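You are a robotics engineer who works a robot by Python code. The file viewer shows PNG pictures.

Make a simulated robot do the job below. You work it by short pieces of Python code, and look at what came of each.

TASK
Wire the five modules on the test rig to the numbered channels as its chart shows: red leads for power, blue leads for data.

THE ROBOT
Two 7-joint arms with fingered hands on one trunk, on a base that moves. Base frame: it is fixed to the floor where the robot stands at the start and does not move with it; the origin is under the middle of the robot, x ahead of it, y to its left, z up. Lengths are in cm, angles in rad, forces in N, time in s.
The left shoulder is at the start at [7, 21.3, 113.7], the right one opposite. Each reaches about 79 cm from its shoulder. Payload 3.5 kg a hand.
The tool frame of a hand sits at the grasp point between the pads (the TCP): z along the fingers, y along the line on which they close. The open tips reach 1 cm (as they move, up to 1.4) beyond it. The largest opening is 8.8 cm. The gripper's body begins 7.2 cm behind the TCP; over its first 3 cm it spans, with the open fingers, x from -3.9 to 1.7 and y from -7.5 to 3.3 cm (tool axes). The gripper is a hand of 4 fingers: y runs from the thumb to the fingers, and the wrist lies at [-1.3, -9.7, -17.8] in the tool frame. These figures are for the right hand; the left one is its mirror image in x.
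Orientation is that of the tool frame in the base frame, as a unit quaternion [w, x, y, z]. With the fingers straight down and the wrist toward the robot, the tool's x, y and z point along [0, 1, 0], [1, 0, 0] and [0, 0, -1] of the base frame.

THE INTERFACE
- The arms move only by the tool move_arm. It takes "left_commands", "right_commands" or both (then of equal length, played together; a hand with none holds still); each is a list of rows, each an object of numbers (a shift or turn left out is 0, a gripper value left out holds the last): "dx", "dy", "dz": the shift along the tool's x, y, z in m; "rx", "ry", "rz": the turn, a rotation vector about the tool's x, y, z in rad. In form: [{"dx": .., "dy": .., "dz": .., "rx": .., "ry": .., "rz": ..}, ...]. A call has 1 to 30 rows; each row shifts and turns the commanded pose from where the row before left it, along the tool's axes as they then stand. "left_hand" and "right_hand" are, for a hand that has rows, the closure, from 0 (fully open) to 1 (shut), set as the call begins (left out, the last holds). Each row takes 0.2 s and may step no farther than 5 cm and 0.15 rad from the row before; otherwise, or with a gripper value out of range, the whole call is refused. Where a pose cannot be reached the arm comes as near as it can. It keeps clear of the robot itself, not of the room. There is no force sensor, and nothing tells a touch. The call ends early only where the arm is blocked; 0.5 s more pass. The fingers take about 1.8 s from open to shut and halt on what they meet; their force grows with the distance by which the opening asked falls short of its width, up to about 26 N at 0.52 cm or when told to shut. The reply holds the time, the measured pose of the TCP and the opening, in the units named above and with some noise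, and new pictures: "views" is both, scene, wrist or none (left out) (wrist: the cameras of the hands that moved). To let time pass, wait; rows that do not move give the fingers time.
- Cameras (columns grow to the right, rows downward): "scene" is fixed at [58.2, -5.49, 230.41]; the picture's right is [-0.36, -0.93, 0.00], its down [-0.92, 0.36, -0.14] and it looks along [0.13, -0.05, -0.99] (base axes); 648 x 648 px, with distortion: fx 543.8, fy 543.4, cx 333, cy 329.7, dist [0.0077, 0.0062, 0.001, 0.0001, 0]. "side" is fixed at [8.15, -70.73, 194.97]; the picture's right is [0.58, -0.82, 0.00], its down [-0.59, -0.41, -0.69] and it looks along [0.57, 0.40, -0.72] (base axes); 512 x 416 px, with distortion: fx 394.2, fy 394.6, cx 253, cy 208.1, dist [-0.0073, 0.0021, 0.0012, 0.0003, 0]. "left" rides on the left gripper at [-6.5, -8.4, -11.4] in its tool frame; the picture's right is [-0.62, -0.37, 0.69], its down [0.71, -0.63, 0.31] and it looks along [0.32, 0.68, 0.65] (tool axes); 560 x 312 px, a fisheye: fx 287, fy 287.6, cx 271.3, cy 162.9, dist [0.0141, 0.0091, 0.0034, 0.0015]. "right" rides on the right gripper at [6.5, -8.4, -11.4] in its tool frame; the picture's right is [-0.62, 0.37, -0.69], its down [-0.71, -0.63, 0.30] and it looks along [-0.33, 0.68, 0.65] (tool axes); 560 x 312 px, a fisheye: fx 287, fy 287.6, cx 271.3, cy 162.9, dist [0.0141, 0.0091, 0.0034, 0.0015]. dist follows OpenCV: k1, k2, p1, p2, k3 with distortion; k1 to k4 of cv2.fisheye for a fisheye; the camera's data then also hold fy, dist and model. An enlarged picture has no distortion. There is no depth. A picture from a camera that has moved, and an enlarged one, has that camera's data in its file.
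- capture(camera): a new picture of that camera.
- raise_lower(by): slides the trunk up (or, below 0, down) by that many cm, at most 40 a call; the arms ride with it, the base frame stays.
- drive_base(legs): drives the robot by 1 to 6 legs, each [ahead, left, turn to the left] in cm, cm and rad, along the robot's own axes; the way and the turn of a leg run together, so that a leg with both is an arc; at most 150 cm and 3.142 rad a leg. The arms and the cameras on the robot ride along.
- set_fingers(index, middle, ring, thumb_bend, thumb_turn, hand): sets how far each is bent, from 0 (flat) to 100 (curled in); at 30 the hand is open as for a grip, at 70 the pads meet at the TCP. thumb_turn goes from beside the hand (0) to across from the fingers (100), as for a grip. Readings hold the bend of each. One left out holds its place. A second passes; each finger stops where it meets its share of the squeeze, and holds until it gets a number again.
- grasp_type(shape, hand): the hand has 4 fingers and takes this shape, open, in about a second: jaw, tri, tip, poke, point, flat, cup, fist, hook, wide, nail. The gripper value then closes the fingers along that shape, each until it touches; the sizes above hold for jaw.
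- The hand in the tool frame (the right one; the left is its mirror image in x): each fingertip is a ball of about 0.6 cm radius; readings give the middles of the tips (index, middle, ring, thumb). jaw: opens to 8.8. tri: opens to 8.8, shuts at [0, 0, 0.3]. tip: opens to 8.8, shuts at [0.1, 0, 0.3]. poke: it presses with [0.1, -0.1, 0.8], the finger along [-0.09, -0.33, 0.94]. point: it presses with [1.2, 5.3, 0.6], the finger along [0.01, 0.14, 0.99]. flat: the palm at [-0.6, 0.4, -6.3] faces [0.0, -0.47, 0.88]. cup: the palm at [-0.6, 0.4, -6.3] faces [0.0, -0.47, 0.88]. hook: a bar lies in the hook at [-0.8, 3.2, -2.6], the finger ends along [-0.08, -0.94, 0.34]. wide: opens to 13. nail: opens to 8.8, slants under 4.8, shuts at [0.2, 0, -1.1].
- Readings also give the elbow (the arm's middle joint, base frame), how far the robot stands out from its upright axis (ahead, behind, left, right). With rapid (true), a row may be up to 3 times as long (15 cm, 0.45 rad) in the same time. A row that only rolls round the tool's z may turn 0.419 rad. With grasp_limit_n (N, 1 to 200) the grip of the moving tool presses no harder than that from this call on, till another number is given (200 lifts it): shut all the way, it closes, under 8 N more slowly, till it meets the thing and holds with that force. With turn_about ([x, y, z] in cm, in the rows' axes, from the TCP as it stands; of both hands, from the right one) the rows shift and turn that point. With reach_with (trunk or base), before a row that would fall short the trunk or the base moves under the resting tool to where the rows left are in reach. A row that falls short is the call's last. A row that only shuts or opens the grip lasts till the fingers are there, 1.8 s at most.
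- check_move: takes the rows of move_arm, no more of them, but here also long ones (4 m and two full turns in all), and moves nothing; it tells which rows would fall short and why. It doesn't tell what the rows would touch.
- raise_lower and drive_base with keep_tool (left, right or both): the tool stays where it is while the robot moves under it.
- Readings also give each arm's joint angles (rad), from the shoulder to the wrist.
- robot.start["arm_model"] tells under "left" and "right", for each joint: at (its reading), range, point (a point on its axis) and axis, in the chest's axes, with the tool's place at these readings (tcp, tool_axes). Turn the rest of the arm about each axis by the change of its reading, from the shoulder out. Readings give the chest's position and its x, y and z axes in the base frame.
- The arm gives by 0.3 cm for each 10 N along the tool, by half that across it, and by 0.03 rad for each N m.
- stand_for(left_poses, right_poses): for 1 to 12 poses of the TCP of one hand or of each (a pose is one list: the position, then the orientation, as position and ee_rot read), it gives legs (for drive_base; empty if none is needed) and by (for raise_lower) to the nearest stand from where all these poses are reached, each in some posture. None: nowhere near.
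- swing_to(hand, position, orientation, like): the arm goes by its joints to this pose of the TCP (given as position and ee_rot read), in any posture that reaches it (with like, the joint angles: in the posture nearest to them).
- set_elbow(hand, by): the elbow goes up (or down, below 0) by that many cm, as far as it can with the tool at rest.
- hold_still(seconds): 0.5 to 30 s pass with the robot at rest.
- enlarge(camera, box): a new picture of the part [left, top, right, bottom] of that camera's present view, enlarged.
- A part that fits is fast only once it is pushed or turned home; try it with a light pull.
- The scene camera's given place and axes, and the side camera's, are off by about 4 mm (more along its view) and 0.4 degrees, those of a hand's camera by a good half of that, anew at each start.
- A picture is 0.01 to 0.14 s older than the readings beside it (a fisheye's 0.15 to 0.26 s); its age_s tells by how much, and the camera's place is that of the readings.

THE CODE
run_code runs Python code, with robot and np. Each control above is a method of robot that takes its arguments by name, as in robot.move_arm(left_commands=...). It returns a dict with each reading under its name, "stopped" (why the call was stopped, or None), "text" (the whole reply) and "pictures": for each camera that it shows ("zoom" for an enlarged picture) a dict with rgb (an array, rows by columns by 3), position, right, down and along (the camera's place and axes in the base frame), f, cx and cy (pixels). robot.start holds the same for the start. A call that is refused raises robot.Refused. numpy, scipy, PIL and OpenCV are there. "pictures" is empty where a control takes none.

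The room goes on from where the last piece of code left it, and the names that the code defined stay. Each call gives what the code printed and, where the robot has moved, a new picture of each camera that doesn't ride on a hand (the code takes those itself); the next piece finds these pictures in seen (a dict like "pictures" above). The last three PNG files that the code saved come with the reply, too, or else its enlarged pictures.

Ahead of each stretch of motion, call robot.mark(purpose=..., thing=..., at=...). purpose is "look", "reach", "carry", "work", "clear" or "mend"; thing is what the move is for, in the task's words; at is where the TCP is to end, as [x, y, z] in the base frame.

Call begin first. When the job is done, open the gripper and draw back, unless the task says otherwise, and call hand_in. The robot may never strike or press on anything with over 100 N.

Request:
begin()

```text
The code runs in /workdir/runs/start0.
time: 0.0
left_position: [55.18, 3.09, 110.7]
left_ee_rot: [-0.001, 0.707, 0.707, 0.001]
left_opening: 8.73
left_shape: jaw
left_bend: [30.0, 30.0, 30.0, 30.0, 97.0]
left_fingertips: [[-0.55, 4.99, 0.16], [0.92, 5.04, 0.35], [2.27, 4.96, -0.08], [-0.01, -5.0, 0.11]]
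left_joint angles: [2.665, -0.037, 0.668, 1.607, 0.641, -0.415, 0.065]
left_elbow: [22.12, 18.05, 138.62]
right_position: [45.75, -32.63, 100.71]
right_ee_rot: [-0.001, 0.707, 0.707, 0.0]
right_opening: 8.75
right_shape: jaw
right_bend: [30.0, 30.0, 30.0, 30.0, 97.0]
right_fingertips: [[0.55, 4.92, 0.17], [-0.88, 5.06, 0.27], [-2.32, 5.12, 0.01], [0.01, -4.97, 0.12]]
right_joint angles: [2.777, 0.019, -0.571, 2.197, -0.466, -0.009, -0.339]
right_elbow: [19.81, -23.59, 140.57]
trunk travel left (down, up): [-70.0, 14.0]
robot x, y, heading: [-0.08, -0.19, 0.0]
stands out: [61.5, 26.5, 27.4, 38.9]
chest position: [0.38, -0.21, 113.56]
chest axes: [[1.0, 0.0, -0.0028], [0.0, 1.0, 0.0009], [0.0028, -0.0009, 1.0]]
at 0 s; pictures: scene, side
```

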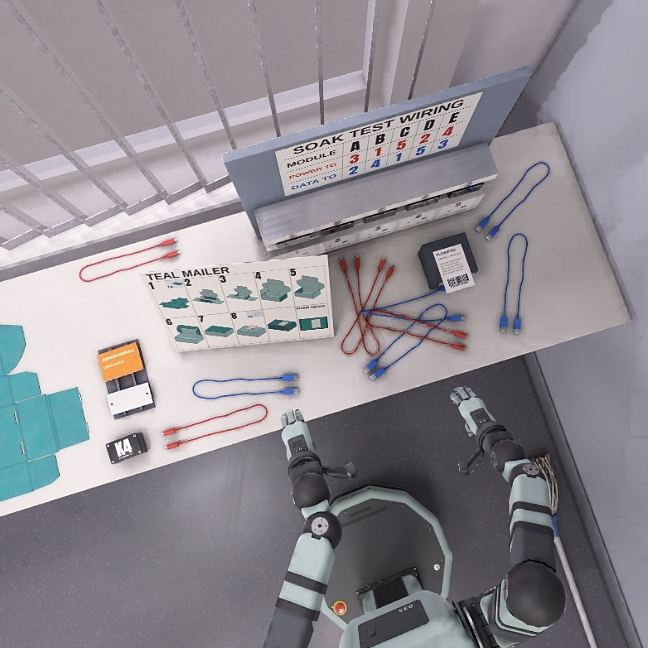

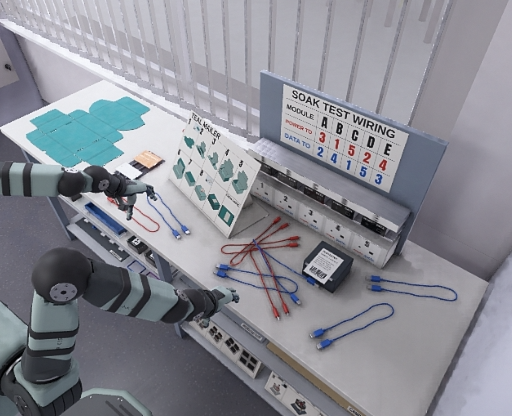

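```python
from PIL import Image
import cv2
print(robot.start.keys())
print(robot.start['arm_model'])
def save(p,name,scale=1):
    im=Image.fromarray(p['rgb'])
    if scale!=1: im=im.resize((int(im.width*scale),int(im.height*scale)),Image.LANCZOS)
    im.save(name)
r=robot.enlarge(camera='side',box=[240,120,430,290]); z1=r['pictures']['zoom']; save(z1,'a.png'); print({k:v for k,v in z1.items() if k!='rgb'}, z1['rgb'].shape)
r=robot.enlarge(camera='scene',box=[240,130,520,290]); z2=r['pictures']['zoom']; save(z2,'b.png')
r=robot.enlarge(camera='scene',box=[320,220,500,400]); z3=r['pictures']['zoom']; save(z3,'c.png')
print(r['text'])
```

```text
dict_keys(['stopped', 'text', 'time', 'left_position', 'left_ee_rot', 'left_opening', 'left_shape', 'left_bend', 'left_fingertips', 'left_joint angles', 'left_elbow', 'right_position', 'right_ee_rot', 'right_opening', 'right_shape', 'right_bend', 'right_fingertips', 'right_joint angles', 'right_elbow', 'trunk travel left (down, up)', 'robot x, y, heading', 'stands out', 'chest position', 'chest axes', 'pictures', 'arm_model'])
{'left': {'at': [2.66459, -0.03665, 0.66776, 1.60832, 0.63984, -0.41591, 0.06545], 'range': [[-1.15192, 2.96706], [-0.40143, 2.56563], [-2.56563, 2.56563], [0.03491, 2.51327], [-1.46608, 1.46608], [-2.00713, 2.00713], [-3.00197, 3.00197]], 'point': [[6.68, 14.64, 0.02], [6.68, 21.39, 0.02], [10.72, 21.07, 7.89], [22.14, 18.54, 25.16], [38.39, 4.69, 18.57], [44.72, 4.49, 15.07], [48.05, 4.49, 10.69]], 'axis': [[0.0, -1.0, 0.0009], [-0.8896, 0.0004, 0.4567], [-0.4564, 0.0359, -0.8891], [0.564, 0.7845, -0.2578], [0.4819, -0.0591, 0.8743], [-0.052, -0.9979, -0.0388], [-0.6055, 0.0007, 0.7959]], 'slides': [False, False, False, False, False, False, False], 'tcp': [54.49, 3.22, -2.67], 'tool_axes': [[0.0, 1.0, -0.0008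], [1.0, 0.0, 0.0046], [0.0046, -0.0008, -1.0]]}, 'right': {'at': [2.77752, 0.01902, -0.5702, 2.19737, -0.46583, -0.00803, -0.33824], 'range': [[-1.15192, 2.96706], [-0.40143, 2.56563], [-2.56563, 2.56563], [0.03491, 2.51327], [-1.46608, 1.46608], [-2.00713, 2.00713], [-3.00197, 3.00197]], 'point': [[6.68, -14.44, 0.05], [6.68, -21.19, 0.05], [9.81, -21.35, 8.33], [19.38, -23.29, 26.77], [31.01, -33.7, 10.78], [35.43, -33.73, 5.06], [38.76, -33.73, 0.68]], 'axis': [[0.0, -1.0, 0.0009], [0.9354, -0.0003, -0.3535], [0.3534, -0.0181, 0.9353], [0.5106, 0.8415, -0.1766], [-0.7459, 0.3314, -0.5778], [-0.2642, -0.9435, -0.2001], [0.6054, -0.0007, -0.7959]], 'slides': [False, False, False, False, False, False, False], 'tcp': [45.2, -32.48, -12.68], 'tool_axes': [[0.0001, 1.0, -0.0009], [1.0, -0.0001, 0.0045], [0.0045, -0.0009, -1.0]]}}
{'position': array([  8.15, -70.73, 194.97]), 'right': array([ 0.5753, -0.8179,  0.    ]), 'down': array([-0.589 , -0.4143, -0.6938]), 'along': array([ 0.5675,  0.3992, -0.7201]), 'f': 964.1, 'cx': 54.9, 'cy': 215.8, 'age_s': 0.094} (416, 512, 3)
3.60 times; it has an f, cx and cy of its own
at 0 s; pictures: a.png, b.png, c.png
```

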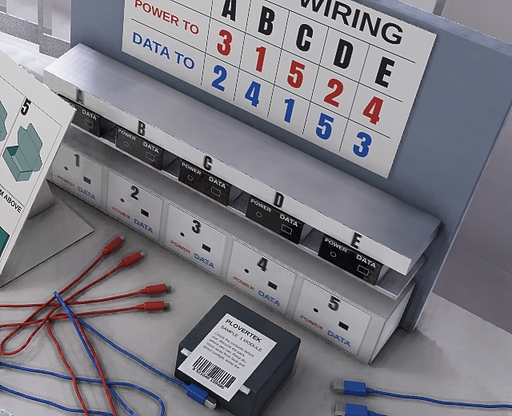

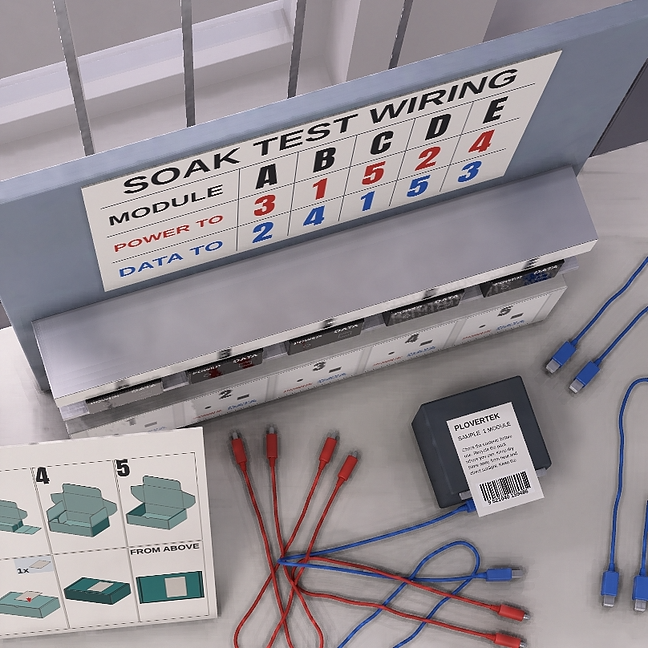

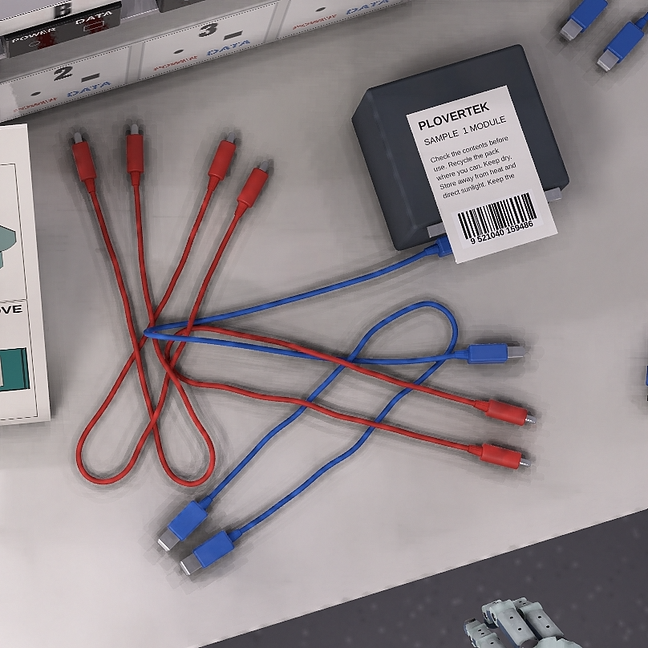

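```python
r=robot.enlarge(camera='side',box=[240,150,325,220]); s1=r['pictures']['zoom']; save(s1,'a.png',2)
r=robot.enlarge(camera='side',box=[285,175,370,245]); s2=r['pictures']['zoom']; save(s2,'b.png',2)
r=robot.enlarge(camera='side',box=[330,200,415,270]); s3=r['pictures']['zoom']; save(s3,'c.png',2)
for s in (s1,s2,s3): print({k:v for k,v in s.items() if k!='rgb'})
```

```text
{'position': array([  8.15, -70.73, 194.97]), 'right': array([ 0.5753, -0.8179,  0.    ]), 'down': array([-0.589 , -0.4143, -0.6938]), 'along': array([ 0.5675,  0.3992, -0.7201]), 'f': 2343.8, 'cx': 80.5, 'cy': 345.4, 'age_s': 0.094}
{'position': array([  8.15, -70.73, 194.97]), 'right': array([ 0.5753, -0.8179,  0.    ]), 'down': array([-0.589 , -0.4143, -0.6938]), 'along': array([ 0.5675,  0.3992, -0.7201]), 'f': 2343.8, 'cx': -187.1, 'cy': 196.7, 'age_s': 0.094}
{'position': array([  8.15, -70.73, 194.97]), 'right': array([ 0.5753, -0.8179,  0.    ]), 'down': array([-0.589 , -0.4143, -0.6938]), 'along': array([ 0.5675,  0.3992, -0.7201]), 'f': 2343.8, 'cx': -455.1, 'cy': 48.5, 'age_s': 0.094}
at 0 s; pictures: a.png, b.png, c.png
```

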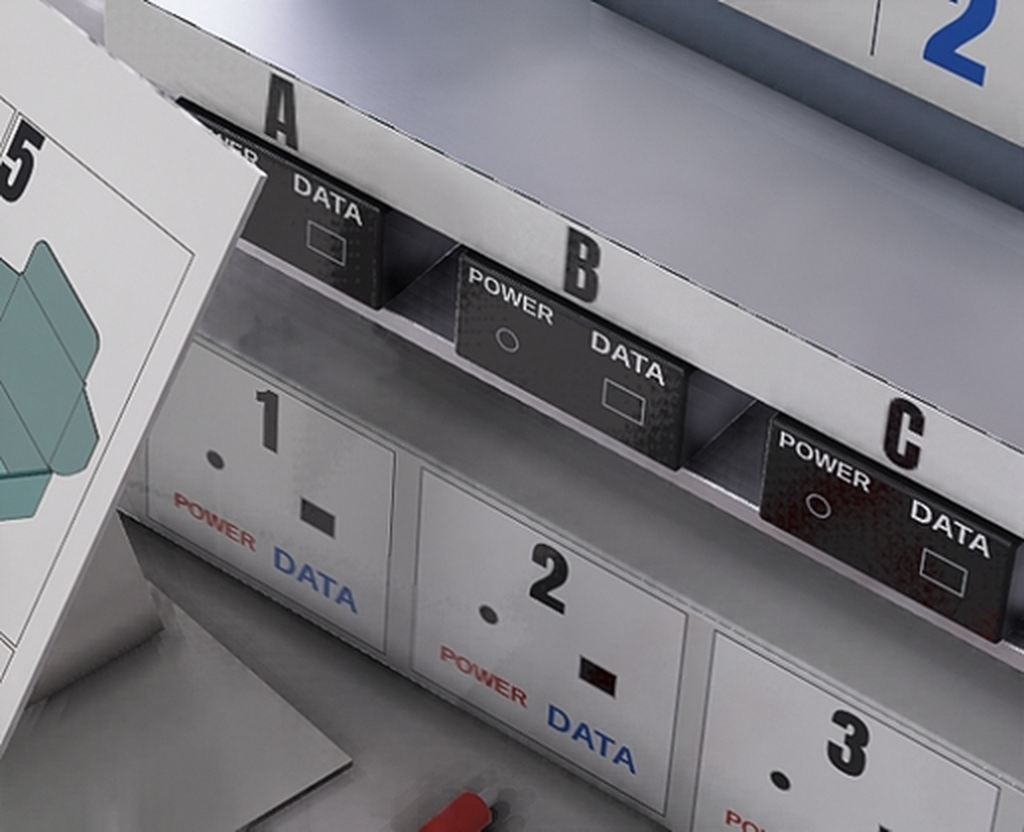

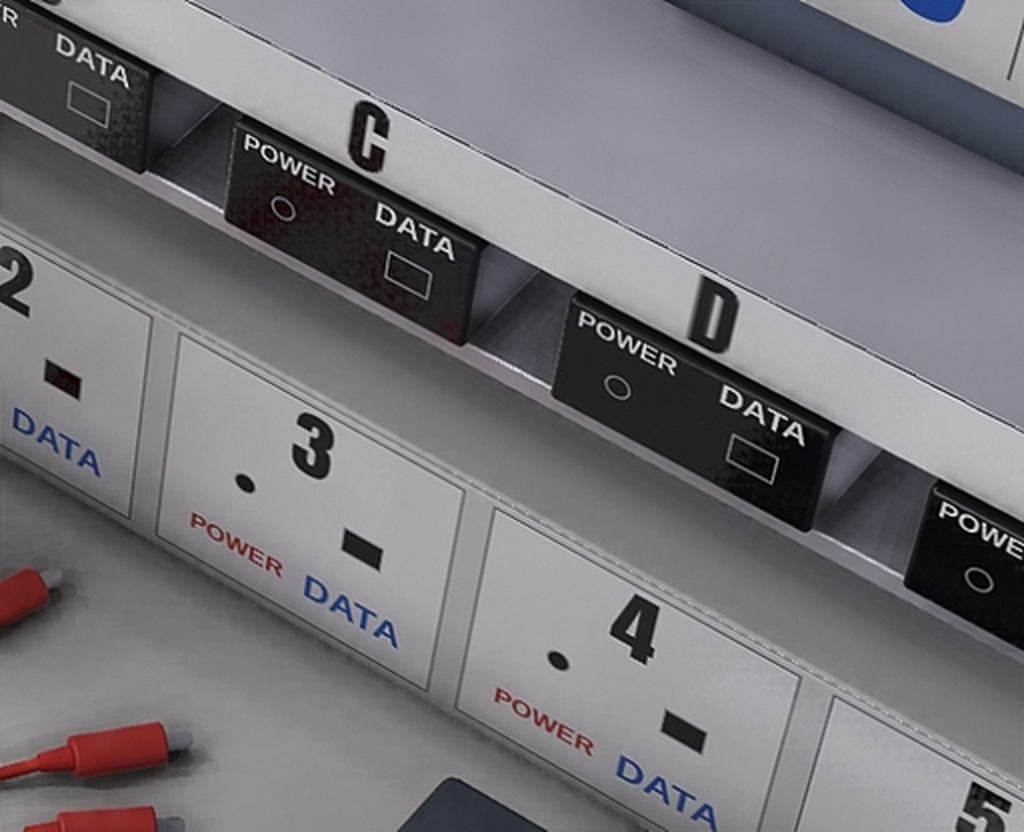

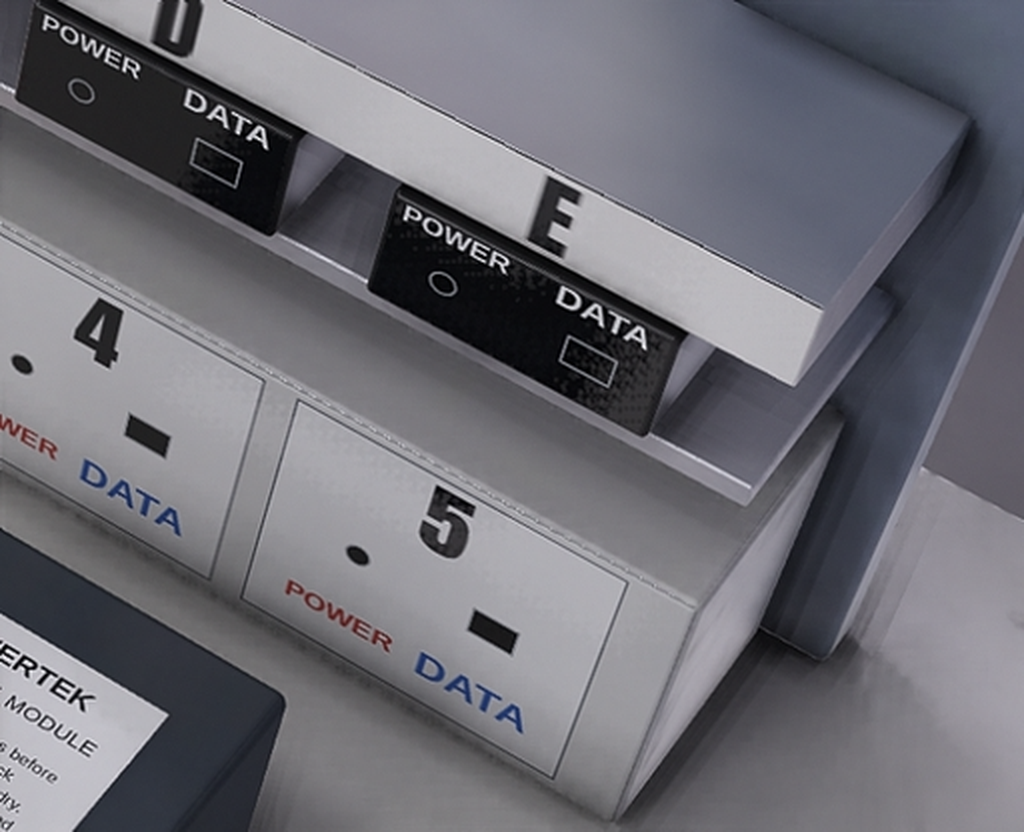

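```python
r=robot.enlarge(camera='scene',box=[255,180,363,288]); t1=r['pictures']['zoom']; save(t1,'a.png',1.6)
r=robot.enlarge(camera='scene',box=[325,165,433,273]); t2=r['pictures']['zoom']; save(t2,'b.png',1.6)
r=robot.enlarge(camera='scene',box=[400,135,508,243]); t3=r['pictures']['zoom']; save(t3,'c.png',1.6)
for s in (t1,t2,t3): print({k:v for k,v in s.items() if k!='rgb'})
```

```text
{'position': array([ 58.2 ,  -5.49, 230.41]), 'right': array([-0.3597, -0.9331,  0.    ]), 'down': array([-0.9233,  0.356 , -0.144 ]), 'along': array([ 0.1344, -0.0518, -0.9896]), 'f': 3258.0, 'cx': 467.7, 'cy': 897.8, 'age_s': 0.089}
{'position': array([ 58.2 ,  -5.49, 230.41]), 'right': array([-0.3597, -0.9331,  0.    ]), 'down': array([-0.9233,  0.356 , -0.144 ]), 'along': array([ 0.1344, -0.0518, -0.9896]), 'f': 3260.5, 'cx': 48.3, 'cy': 988.3, 'age_s': 0.089}
{'position': array([ 58.2 ,  -5.49, 230.41]), 'right': array([-0.3597, -0.9331,  0.    ]), 'down': array([-0.9233,  0.356 , -0.144 ]), 'along': array([ 0.1344, -0.0518, -0.9896]), 'f': 3260.5, 'cx': -401.0, 'cy': 1167.9, 'age_s': 0.089}
at 0 s; pictures: a.png, b.png, c.png
```

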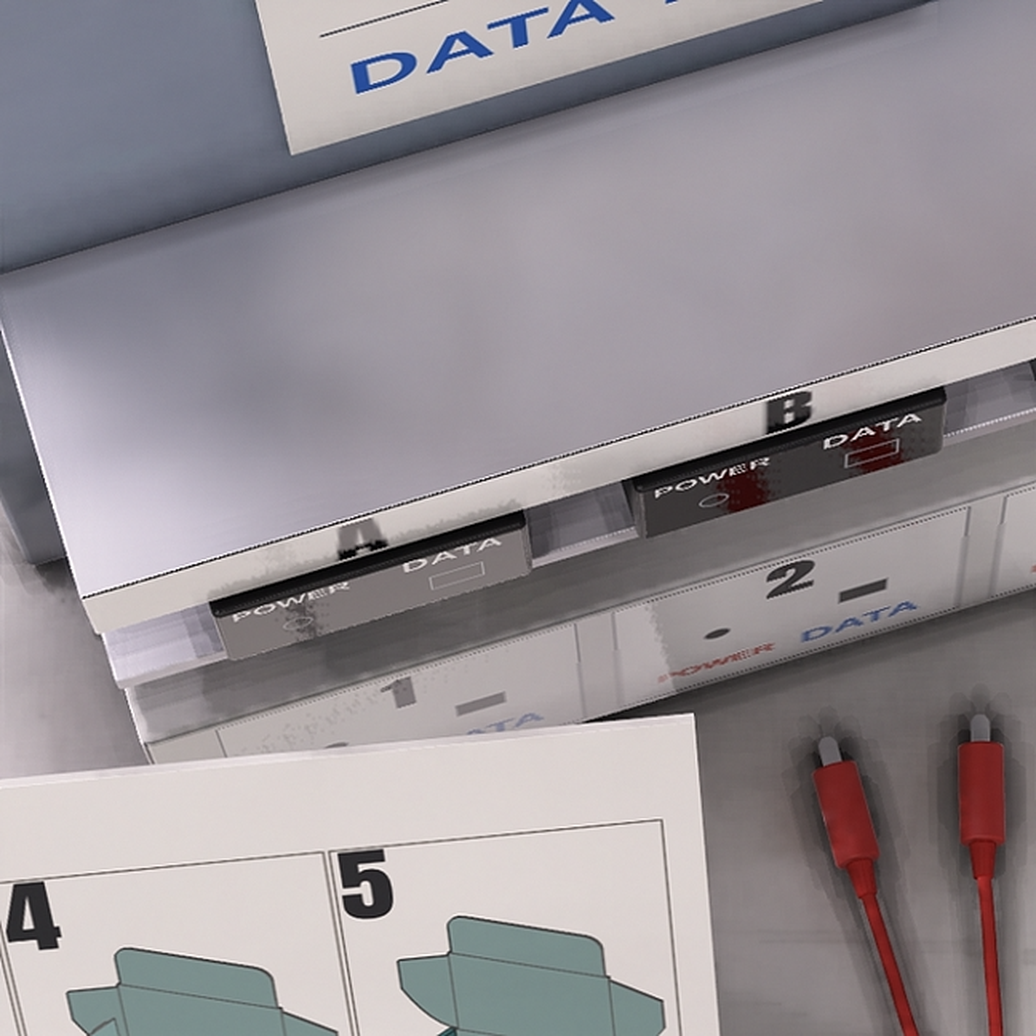

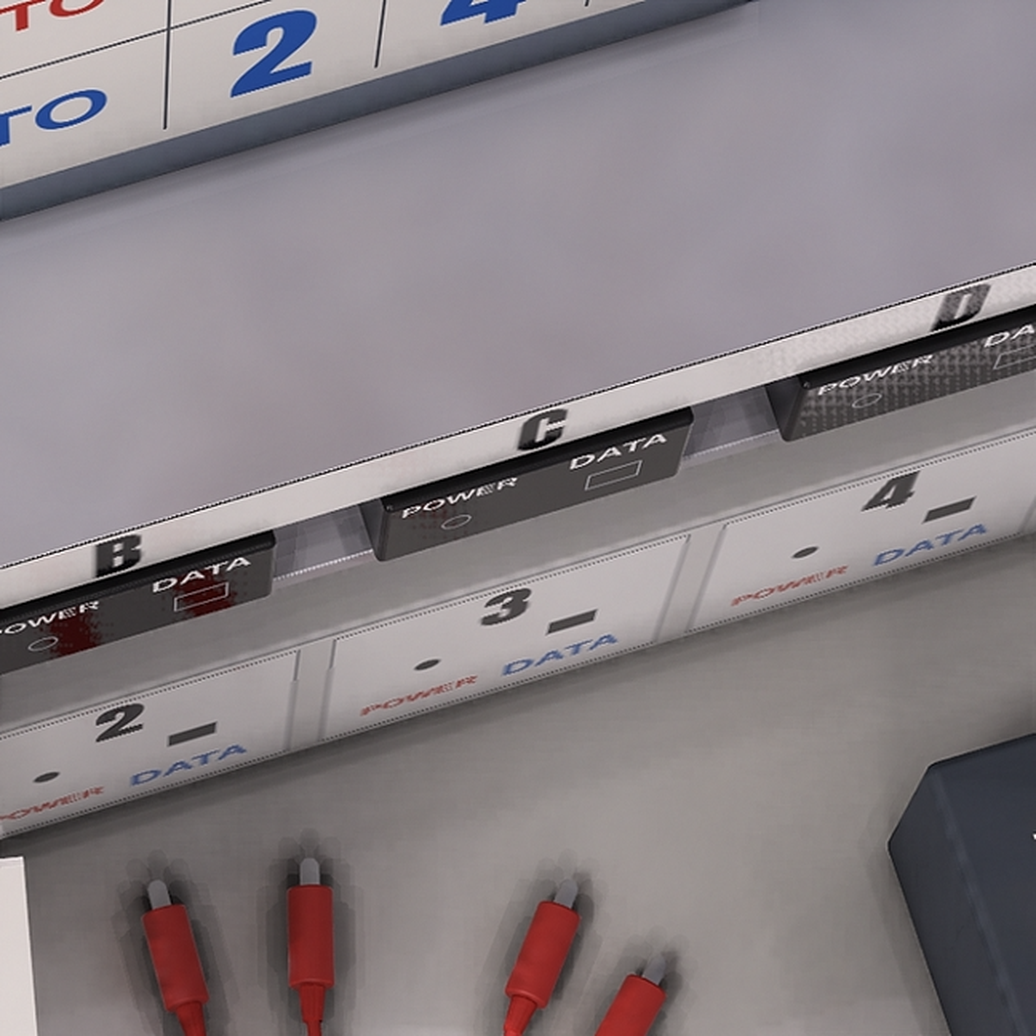

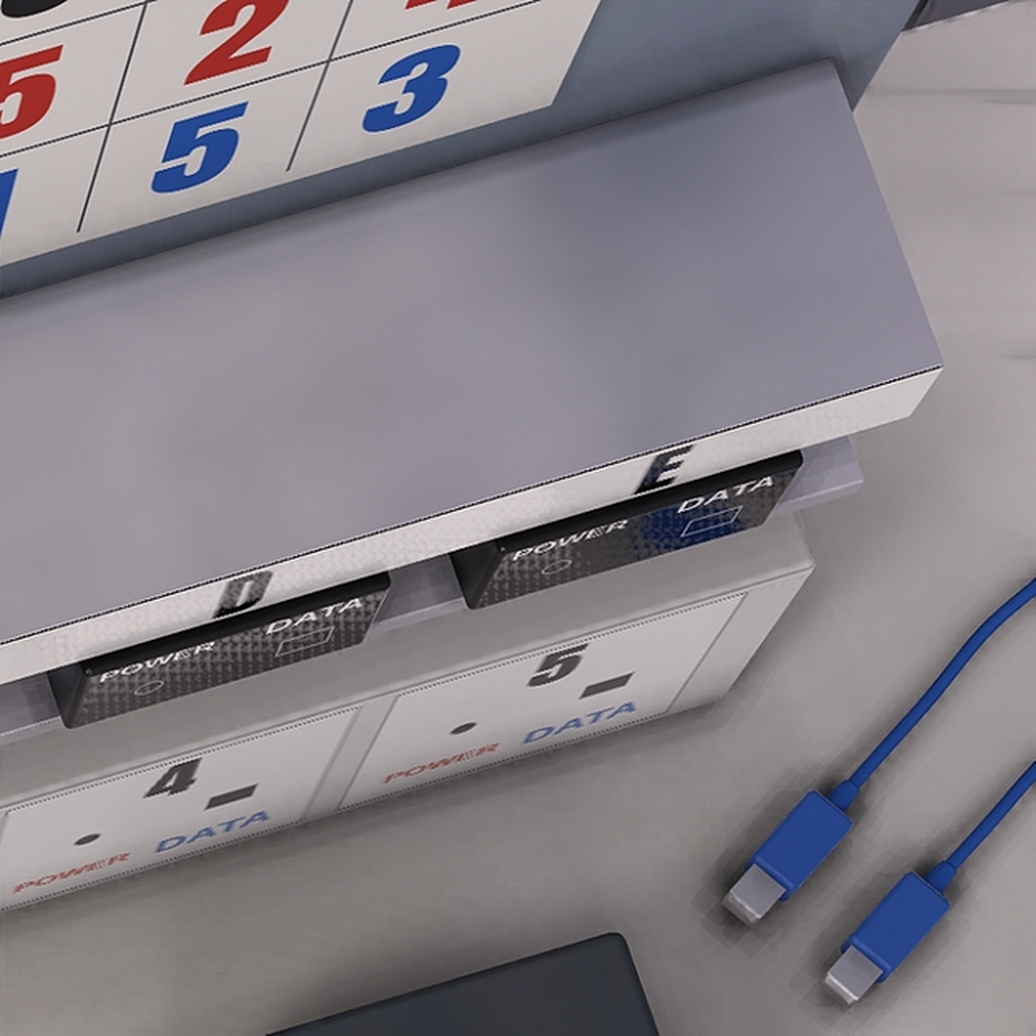

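```python
np.set_printoptions(precision=2,suppress=True,linewidth=160)
from scipy.spatial.transform import Rotation as Rot
from scipy.optimize import least_squares
def ray(p,u,v,sc=1):
    u=(u+0.5)/sc-0.5; v=(v+0.5)/sc-0.5
    f=p['f']; fy=p.get('fy',f)
    x=(u-p['cx'])/f; y=(v-p['cy'])/fy
    if 'dist' in p and p['dist'] is not None:
        d=np.array(p['dist'],float)
        if len(d)==4:
            o=cv2.fisheye.undistortPoints(np.array([[[x,y]]],float),np.eye(3),d)[0,0]
        else:
            o=cv2.undistortPoints(np.array([[[x,y]]],float),np.eye(3),d)[0,0]
        x,y=o
    d=np.array(p['along'])+x*np.array(p['right'])+y*np.array(p['down'])
    return np.array(p['position'],float),d/np.linalg.norm(d)
def tri(*rs):
    A=np.zeros((3,3));b=np.zeros(3)
    for o,d in rs:
        M=np.eye(3)-np.outer(d,d);A+=M;b+=M@o
    X=np.linalg.solve(A,b)
    return X,[round(float(np.linalg.norm(np.cross(X-o,d))),3) for o,d in rs]
def onz(r,z):
    o,d=r; return o+d*(z-o[2])/d[2]
def proj(p,X,sc=1):
    q=np.array(X,float)-np.array(p['position'])
    x,y,z=q@np.array(p['right']),q@np.array(p['down']),q@np.array(p['along'])
    if 'dist' in p and p['dist'] is not None:
        d=np.array(p['dist'],float)
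        if len(d)==4:
            r=np.hypot(x,y);th=np.arctan2(r,z);td=th*(1+d[0]*th**2+d[1]*th**4+d[2]*th**6+d[3]*th**8)
            a,b=x/r*td,y/r*td
        else:
            a,b=cv2.projectPoints(np.array([[x,y,z]]),np.zeros(3),np.zeros(3),np.eye(3),d)[0][0,0]
    else: a,b=x/z,y/z
    return (np.array([a*p['f']+p['cx'],b*p.get('fy',p['f'])+p['cy']])+0.5)*sc-0.5
print({k:v for k,v in robot.start['pictures']['scene'].items() if k!='rgb'})
obs={
'Ad':((s1,326,243),(t1,456,575)),
'Bp':((s1,508,340),(t1,713,500)),
'Bd':((s1,624,402),(t1,872,453)),
'Cp':((s2,283,208),(t2,456,521)),
'Cd':((s2,408,277),(t2,613,475)),
'Dp':((s2,618,388),(t3,148,688)),
'Dd':((s2,753,459),(t3,304,641)),
'Ep':((s3,443,284),(t3,556,567)),
'Ed':((s3,588,362),(t3,711,521)),
'1d':((s1,318,517),(t1,481,703)),
'2p':((s1,488,614),(t1,716,633)),
'2d':((s1,598,676),(t1,863,590)),
'3p':((s2,245,483),(t2,427,664)),
'3d':((s2,362,549),(t2,572,621)),
'4p':((s2,558,660),(t2,805,552)),
'4d':((s2,684,731),(t2,950,509)),
'5p':((s3,357,555),(t3,463,728)),
'5d':((s3,493,632),(t3,607,685)),
}
S0={}
for k,(a,b) in obs.items():
    X,e=tri(ray(*a,2),ray(*b,1.6)); S0[k]=X; print(k,X,e)
print('plug',tri(ray(s2,118,749,2),ray(t2,543,952,1.6)))
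print('plugtip',tri(ray(s2,188,740,2),ray(t2,569,883,1.6)))
print('card corner',tri(ray(s1,262,175,2),ray(t1,693,716,1.6)))
print('rig base corner',tri(ray(s3,615,820,2),ray(t3,712,703,1.6)))
print('rig base top corner',tri(ray(s3,695,605,2),ray(t3,813,564,1.6)))
print('rig top corner',tri(ray(s3,822,308,2),ray(t3,942,367,1.6)))
print('rig top back corner',tri(ray(s3,970,118,2),ray(t3,833,60,1.6)))
print('box corner',tri(ray(s3,283,695,2),ray(t3,620,935,1.6)))
```

```text
{'position': array([ 58.2 ,  -5.49, 230.41]), 'right': array([-0.36, -0.93,  0.  ]), 'down': array([-0.92,  0.36, -0.14]), 'along': array([ 0.13, -0.05, -0.99]), 'f': 543.8, 'cx': 333.0, 'cy': 329.7, 'fy': 543.4, 'dist': array([0.01, 0.01, 0.  , 0.  , 0.  ]), 'model': 'radial', 'age_s': 0.089}
Ad [ 98.66 -13.14 103.14] [0.041, 0.041]
Bp [ 98.16 -19.91 103.09] [0.053, 0.053]
Bd [ 97.84 -24.1  103.09] [0.079, 0.079]
Cp [ 97.36 -30.84 103.07] [0.117, 0.117]
Cd [ 97.09 -35.04 102.94] [0.137, 0.137]
Dp [ 96.58 -41.81 102.94] [0.15, 0.15]
Dd [ 96.3  -46.   102.93] [0.166, 0.166]
Ep [ 95.81 -52.78 102.87] [0.194, 0.194]
Ed [ 95.52 -56.97 102.82] [0.218, 0.218]
1d [ 98.62 -13.19  91.79] [0.032, 0.032]
2p [ 98.15 -19.9   91.71] [0.065, 0.065]
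2d [ 97.83 -24.11  91.72] [0.076, 0.076]
3p [ 97.36 -30.86  91.63] [0.12, 0.12]
3d [ 97.05 -35.04  91.62] [0.135, 0.135]
4p [ 96.58 -41.8   91.56] [0.152, 0.152]
4d [ 96.27 -46.    91.56] [0.17, 0.17]
5p [ 95.78 -52.76  91.47] [0.212, 0.212]
5d [ 95.49 -56.98  91.43] [0.228, 0.228]
plug (array([ 89.52, -31.56,  87.38]), [0.17, 0.17])
plugtip (array([ 91.15, -33.02,  87.2 ]), [0.173, 0.173])
card corner (array([ 90.28, -16.43, 113.08]), [0.118, 0.118])
rig base corner (array([ 95.41, -61.65,  86.31]), [0.046, 0.046])
rig base top corner (array([ 95.3 , -61.66,  96.33]), [0.242, 0.242])
rig top corner (array([ 95.63, -61.78, 107.98]), [0.217, 0.217])
rig top back corner (array([104.04, -62.5 , 108.  ]), [0.186, 0.186])
box corner (array([ 88.15, -53.6 ,  93.98]), [0.226, 0.226])
at 0 s; pictures: none, as the robot has not moved
```

```python
r=robot.enlarge(camera='side',box=[150,100,320,260]); s4=r['pictures']['zoom']; save(s4,'a.png',2)
r=robot.enlarge(camera='scene',box=[130,200,350,420]); t4=r['pictures']['zoom']; save(t4,'b.png',1.6)
r=robot.enlarge(camera='side',box=[205,205,365,335]); s5=r['pictures']['zoom']; save(s5,'c.png',2)
```

```text
at 0 s; pictures: a.png, b.png, c.png
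```

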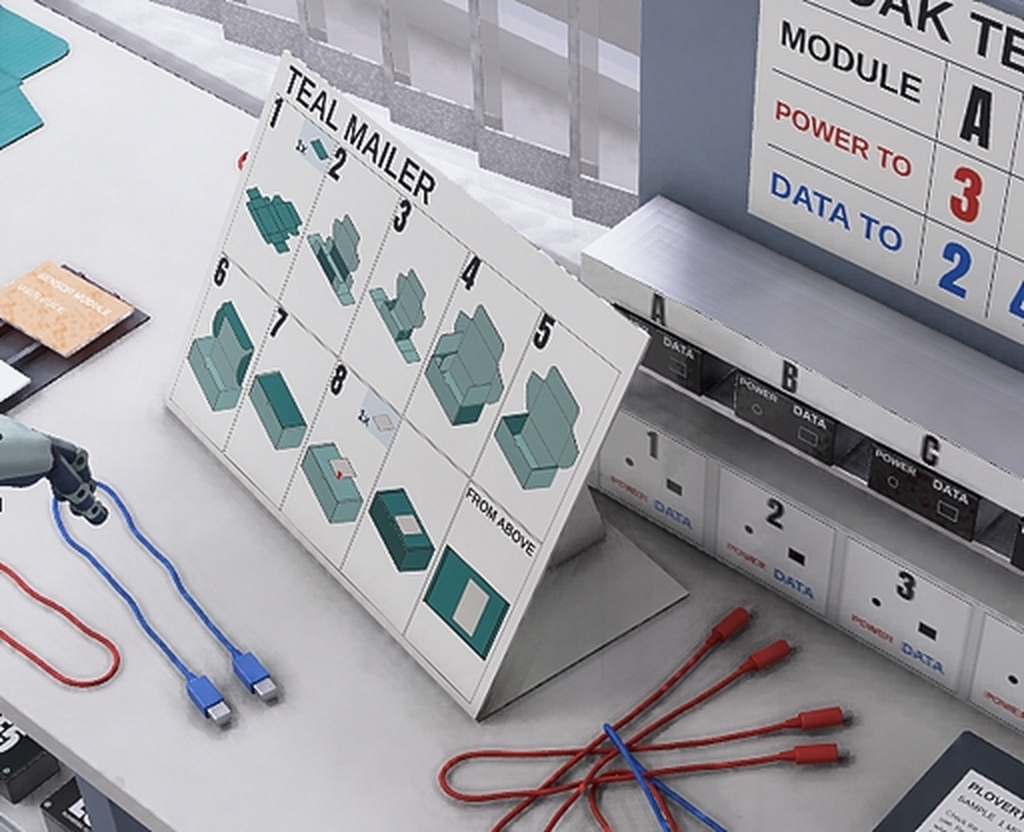

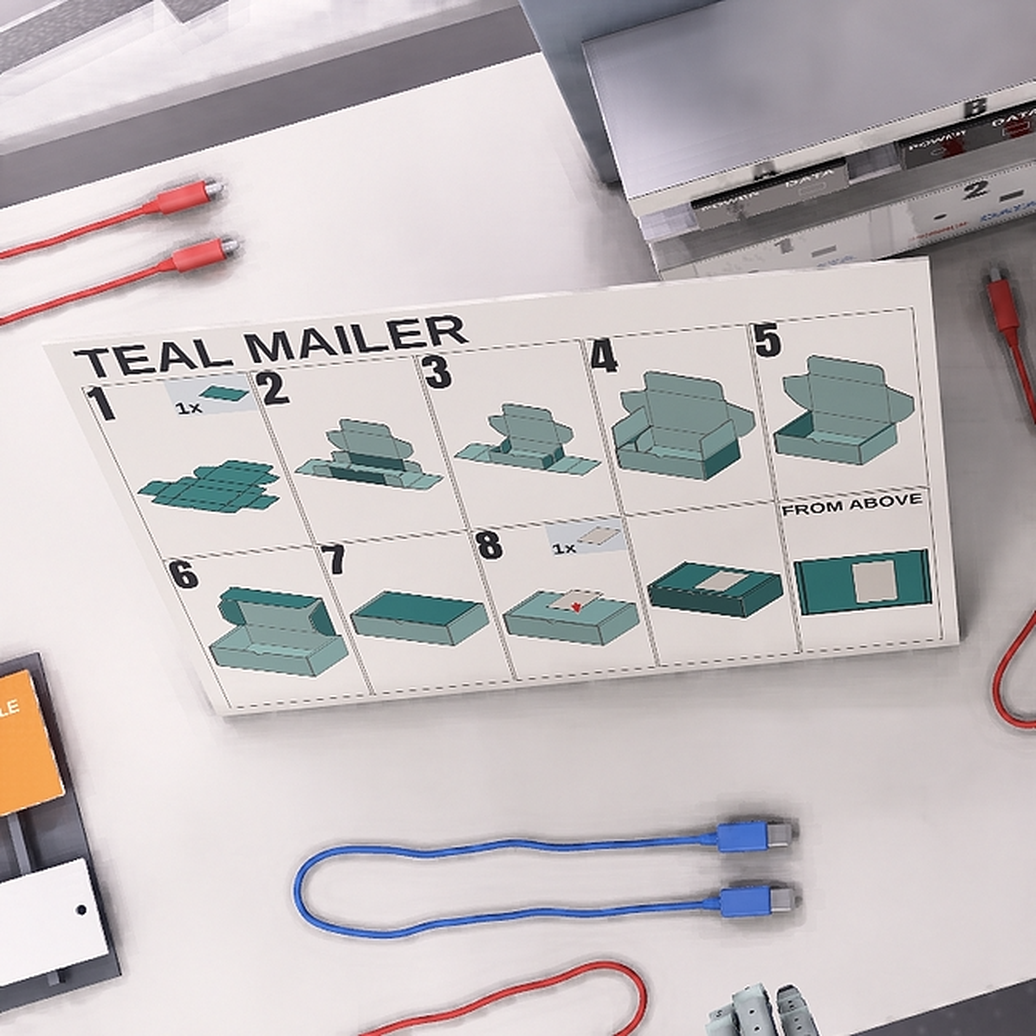

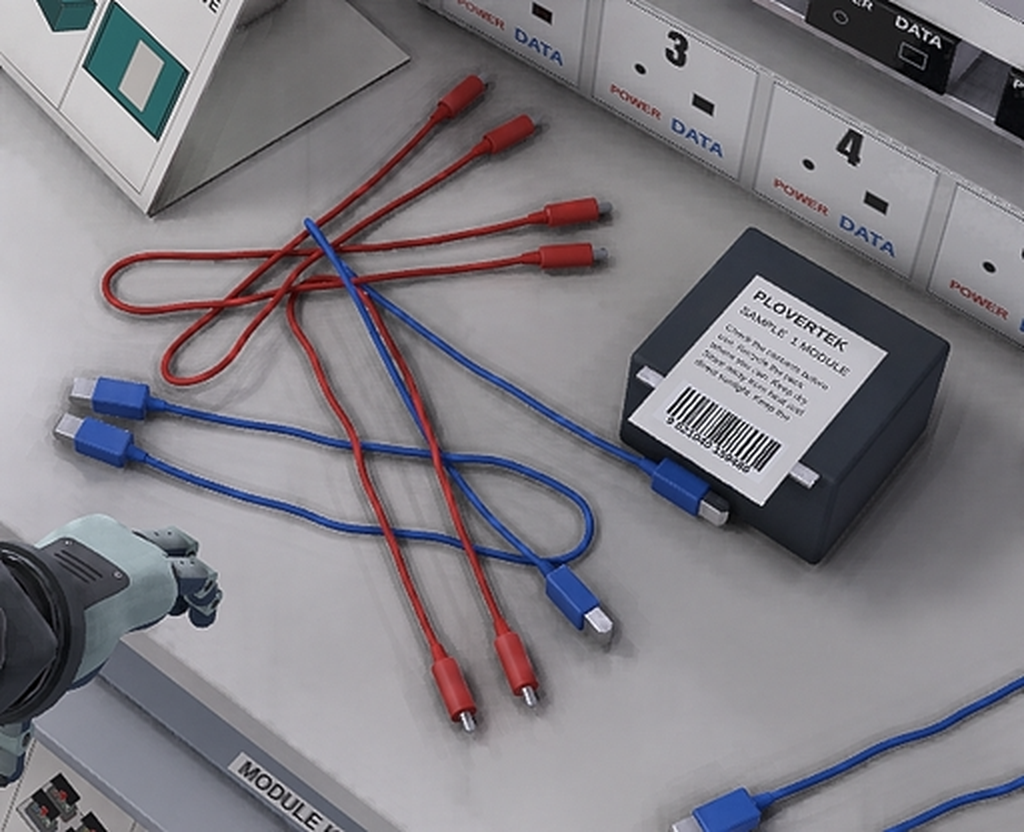

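```python
def T(a,b,name,sa=2,sb=1.6):
    X,e=tri(ray(*a,sa),ray(*b,sb)); print(name,X,e); return X
cTL=T((s4,286,52),(t4,43,342),'card top left')
cTR=T((s4,648,336),(t4,928,258),'card top right')
cBR=T((s4,478,720),(t4,958,643),'card bottom right')
cBL=T((s4,165,403),(t4,222,716),'card bottom left')
T((s4,265,690),(t4,779,834),'blue tip1')
T((s4,218,713),(t4,782,900),'blue tip2')
for z in (86.5,):
    print('plate corner',onz(ray(s4,689,595,2),z+0.2))
    print('plate back-left visible',onz(ray(s4,606,522,2),z+0.2))
    print('leg foot corner',onz(ray(s4,606,538,2),z+0.2), onz(ray(s4,548,568,2),z+0.2))
# printer
for nm,a,b in [('pr BL top',(s5,753,229),(z3,368,88)),('pr BR top',(s5,947,343),(z3,521,44)),('pr FR top',(s5,840,503),(z3,567,181)),('pr FR bot',(s5,818,562),(z3,535,222)),('label FR',(s5,765,505),(z3,556,234)),('label FL',(s5,630,420),(z3,457,263)),('label BR',(s5,887,354),(z3,508,87))]:
    T(a,b,nm,2,1)
for nm,a,b in [('r1a',(s5,460,97),(z3,83,160)),('r1b',(s5,510,133),(z3,135,152)),('r2a',(s5,573,212),(z3,224,160)),('r2b',(s5,567,256),(z3,253,187)),('r3a',(s5,516,661),(z3,508,413)),('r3b',(s5,453,688),(z3,502,457)),('b1a',(s5,572,594),(z3,489,354)),('b2a',(s5,121,397),(z3,187,521)),('b2b',(s5,103,441),(z3,212,551)),('blue loop top',(s5,308,222),(z3,146,333))]:
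    T(a,b,nm,2,1)
r=robot.enlarge(camera='side',box=[210,170,290,235]); s6=r['pictures']['zoom']; save(s6,'a.png',2)
r=robot.enlarge(camera='side',box=[215,225,300,295]); s7=r['pictures']['zoom']; save(s7,'b.png',2)
r=robot.enlarge(camera='scene',box=[330,275,438,383]); t5=r['pictures']['zoom']; save(t5,'c.png',1.6)
```

```text
card top left [101.63  23.77 113.02] [0.095, 0.095]
card top right [ 90.21 -16.35 113.22] [0.151, 0.151]
card bottom right [ 75.92 -12.42  87.26] [0.026, 0.026]
card bottom left [87.02 27.45 87.52] [0.165, 0.165]
blue tip1 [69.36  0.8  87.8 ] [0.123, 0.123]
blue tip2 [65.88  1.9  87.99] [0.118, 0.118]
plate corner [ 94.3  -17.44  86.7 ]
plate back-left visible [96.96 -8.23 86.7 ]
leg foot corner [95.58 -9.2  86.7 ] [90.61 -7.5  86.7 ]
pr BL top [ 89.16 -42.15  93.75] [0.234, 0.234]
pr BR top [ 88.11 -53.59  94.01] [0.317, 0.317]
pr FR top [ 77.77 -53.22  92.4 ] [0.337, 0.337]
pr FR bot [ 77.14 -52.37  86.74] [0.523, 0.523]
label FR [ 74.39 -50.55  94.  ] [0.145, 0.145]
label FL [ 74.9  -43.04  94.15] [0.232, 0.232]
label BR [ 85.5  -51.45  94.26] [0.221, 0.221]
r1a [ 93.21 -21.81  87.3 ] [0.157, 0.157]
r1b [ 92.37 -25.69  87.46] [0.127, 0.127]
r2a [ 89.35 -31.66  87.6 ] [0.142, 0.142]
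r2b [ 86.65 -32.94  87.41] [0.163, 0.163]
r3a [ 63.92 -43.86  88.01] [0.26, 0.26]
r3b [ 61.07 -42.19  87.94] [0.283, 0.283]
b1a [ 68.45 -44.22  88.19] [0.265, 0.265]
b2a [ 65.11 -19.04  87.83] [0.136, 0.136]
b2b [ 62.44 -19.95  87.8 ] [0.117, 0.117]
blue loop top [ 78.87 -21.14  89.78] [0.121, 0.121]
at 0 s; pictures: a.png, b.png, c.png
```

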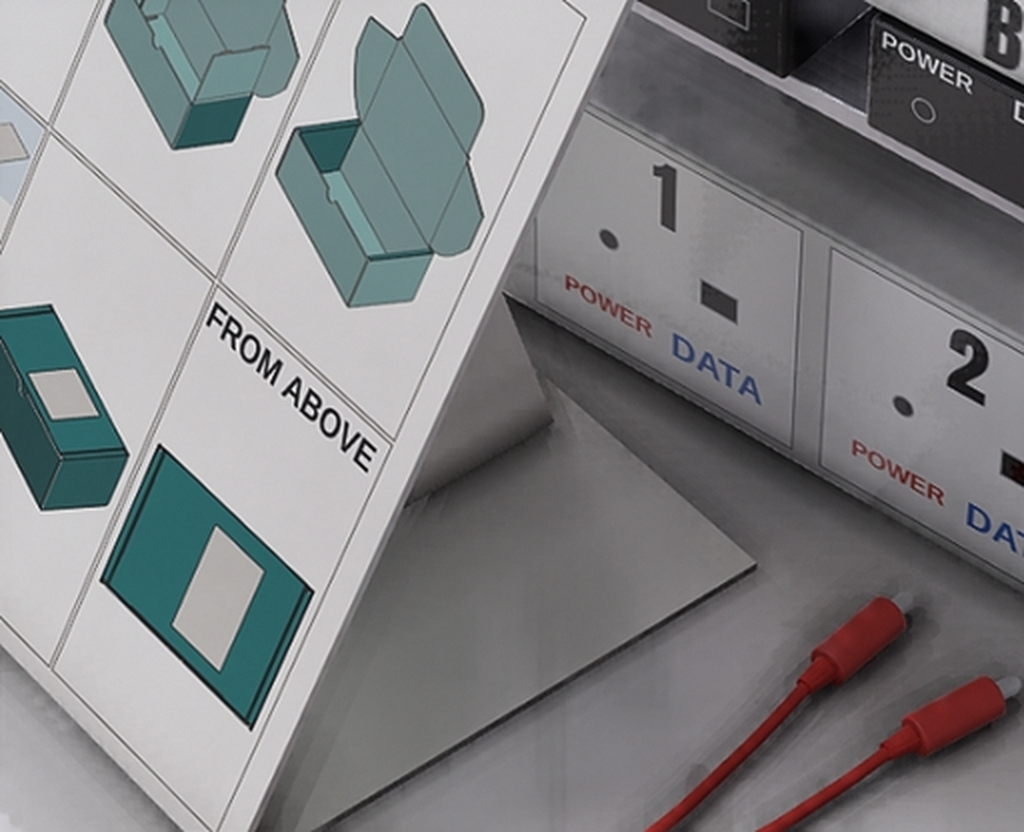

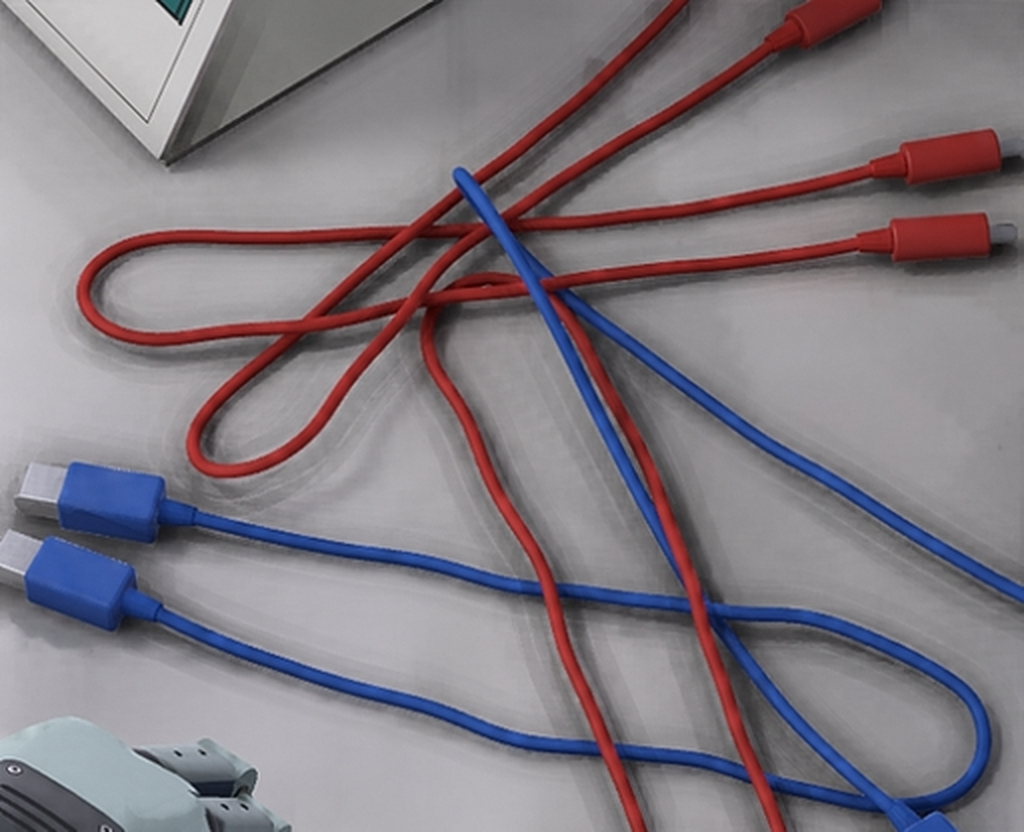

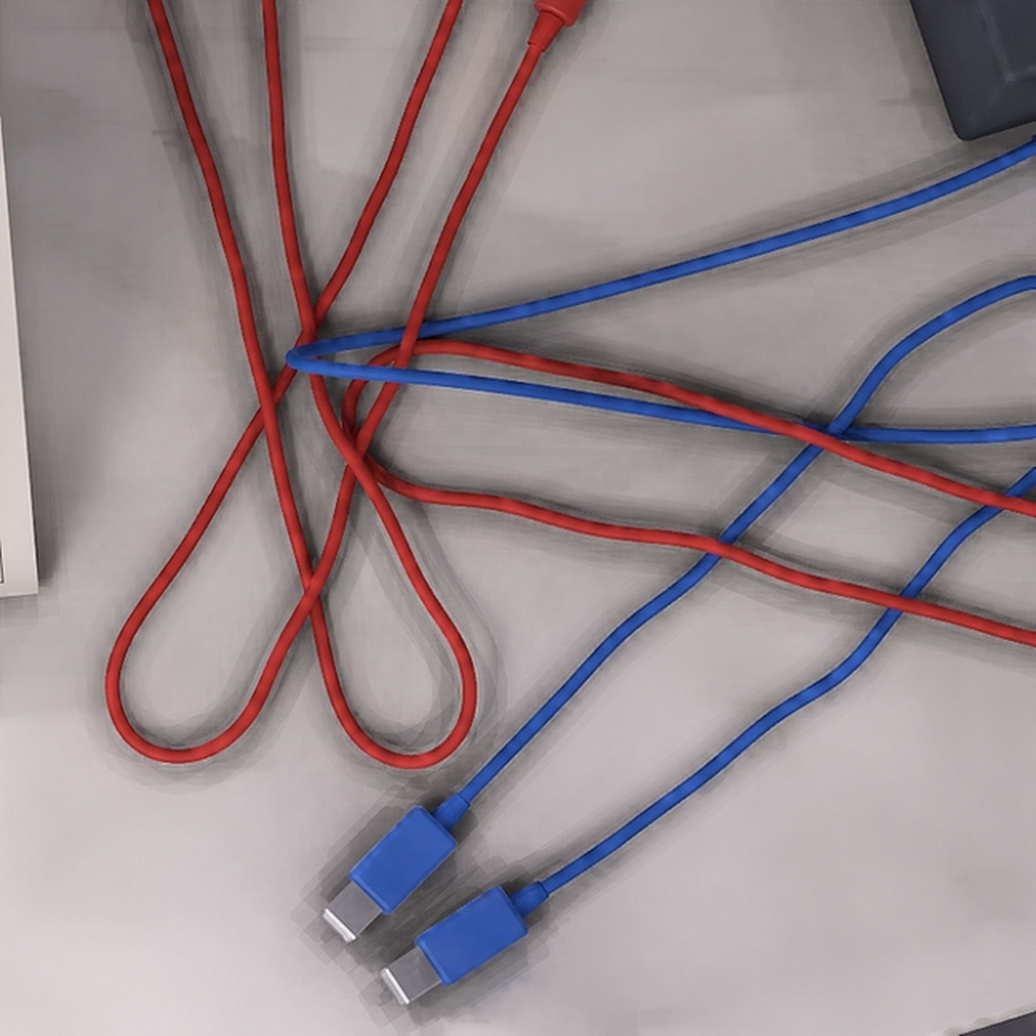

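```python
import time
wl=robot.capture(camera='left')['pictures']['left']; wr=robot.capture(camera='right')['pictures']['right']
print({k:v for k,v in wr.items() if k!='rgb'})
Image.fromarray(np.vstack([wl['rgb'],wr['rgb']])).resize((1008,1123)).save('a.png')
r=robot.enlarge(camera='side',box=[130,265,250,365]); h1=r['pictures']['zoom']
r=robot.enlarge(camera='side',box=[60,145,180,245]); h2=r['pictures']['zoom']
Image.fromarray(np.vstack([h1['rgb'],h2['rgb']])).resize((768,1248)).save('b.png')
r=robot.enlarge(camera='scene',box=[425,375,545,495]); h3=r['pictures']['zoom']
r=robot.enlarge(camera='scene',box=[255,400,375,520]); h4=r['pictures']['zoom']
Image.fromarray(np.hstack([h4['rgb'],h3['rgb']])).save('c.png')
```

```text
{'position': array([ 37.37, -26.13, 112.14]), 'right': array([ 0.37, -0.62,  0.69]), 'down': array([-0.63, -0.71, -0.3 ]), 'along': array([ 0.68, -0.32, -0.65]), 'f': 287.0, 'cx': 271.3, 'cy': 162.9, 'fy': 287.6, 'dist': array([0.01, 0.01, 0.  , 0.  ]), 'model': 'fisheye', 'age_s': 0.154}
at 0 s; pictures: a.png, b.png, c.png
```

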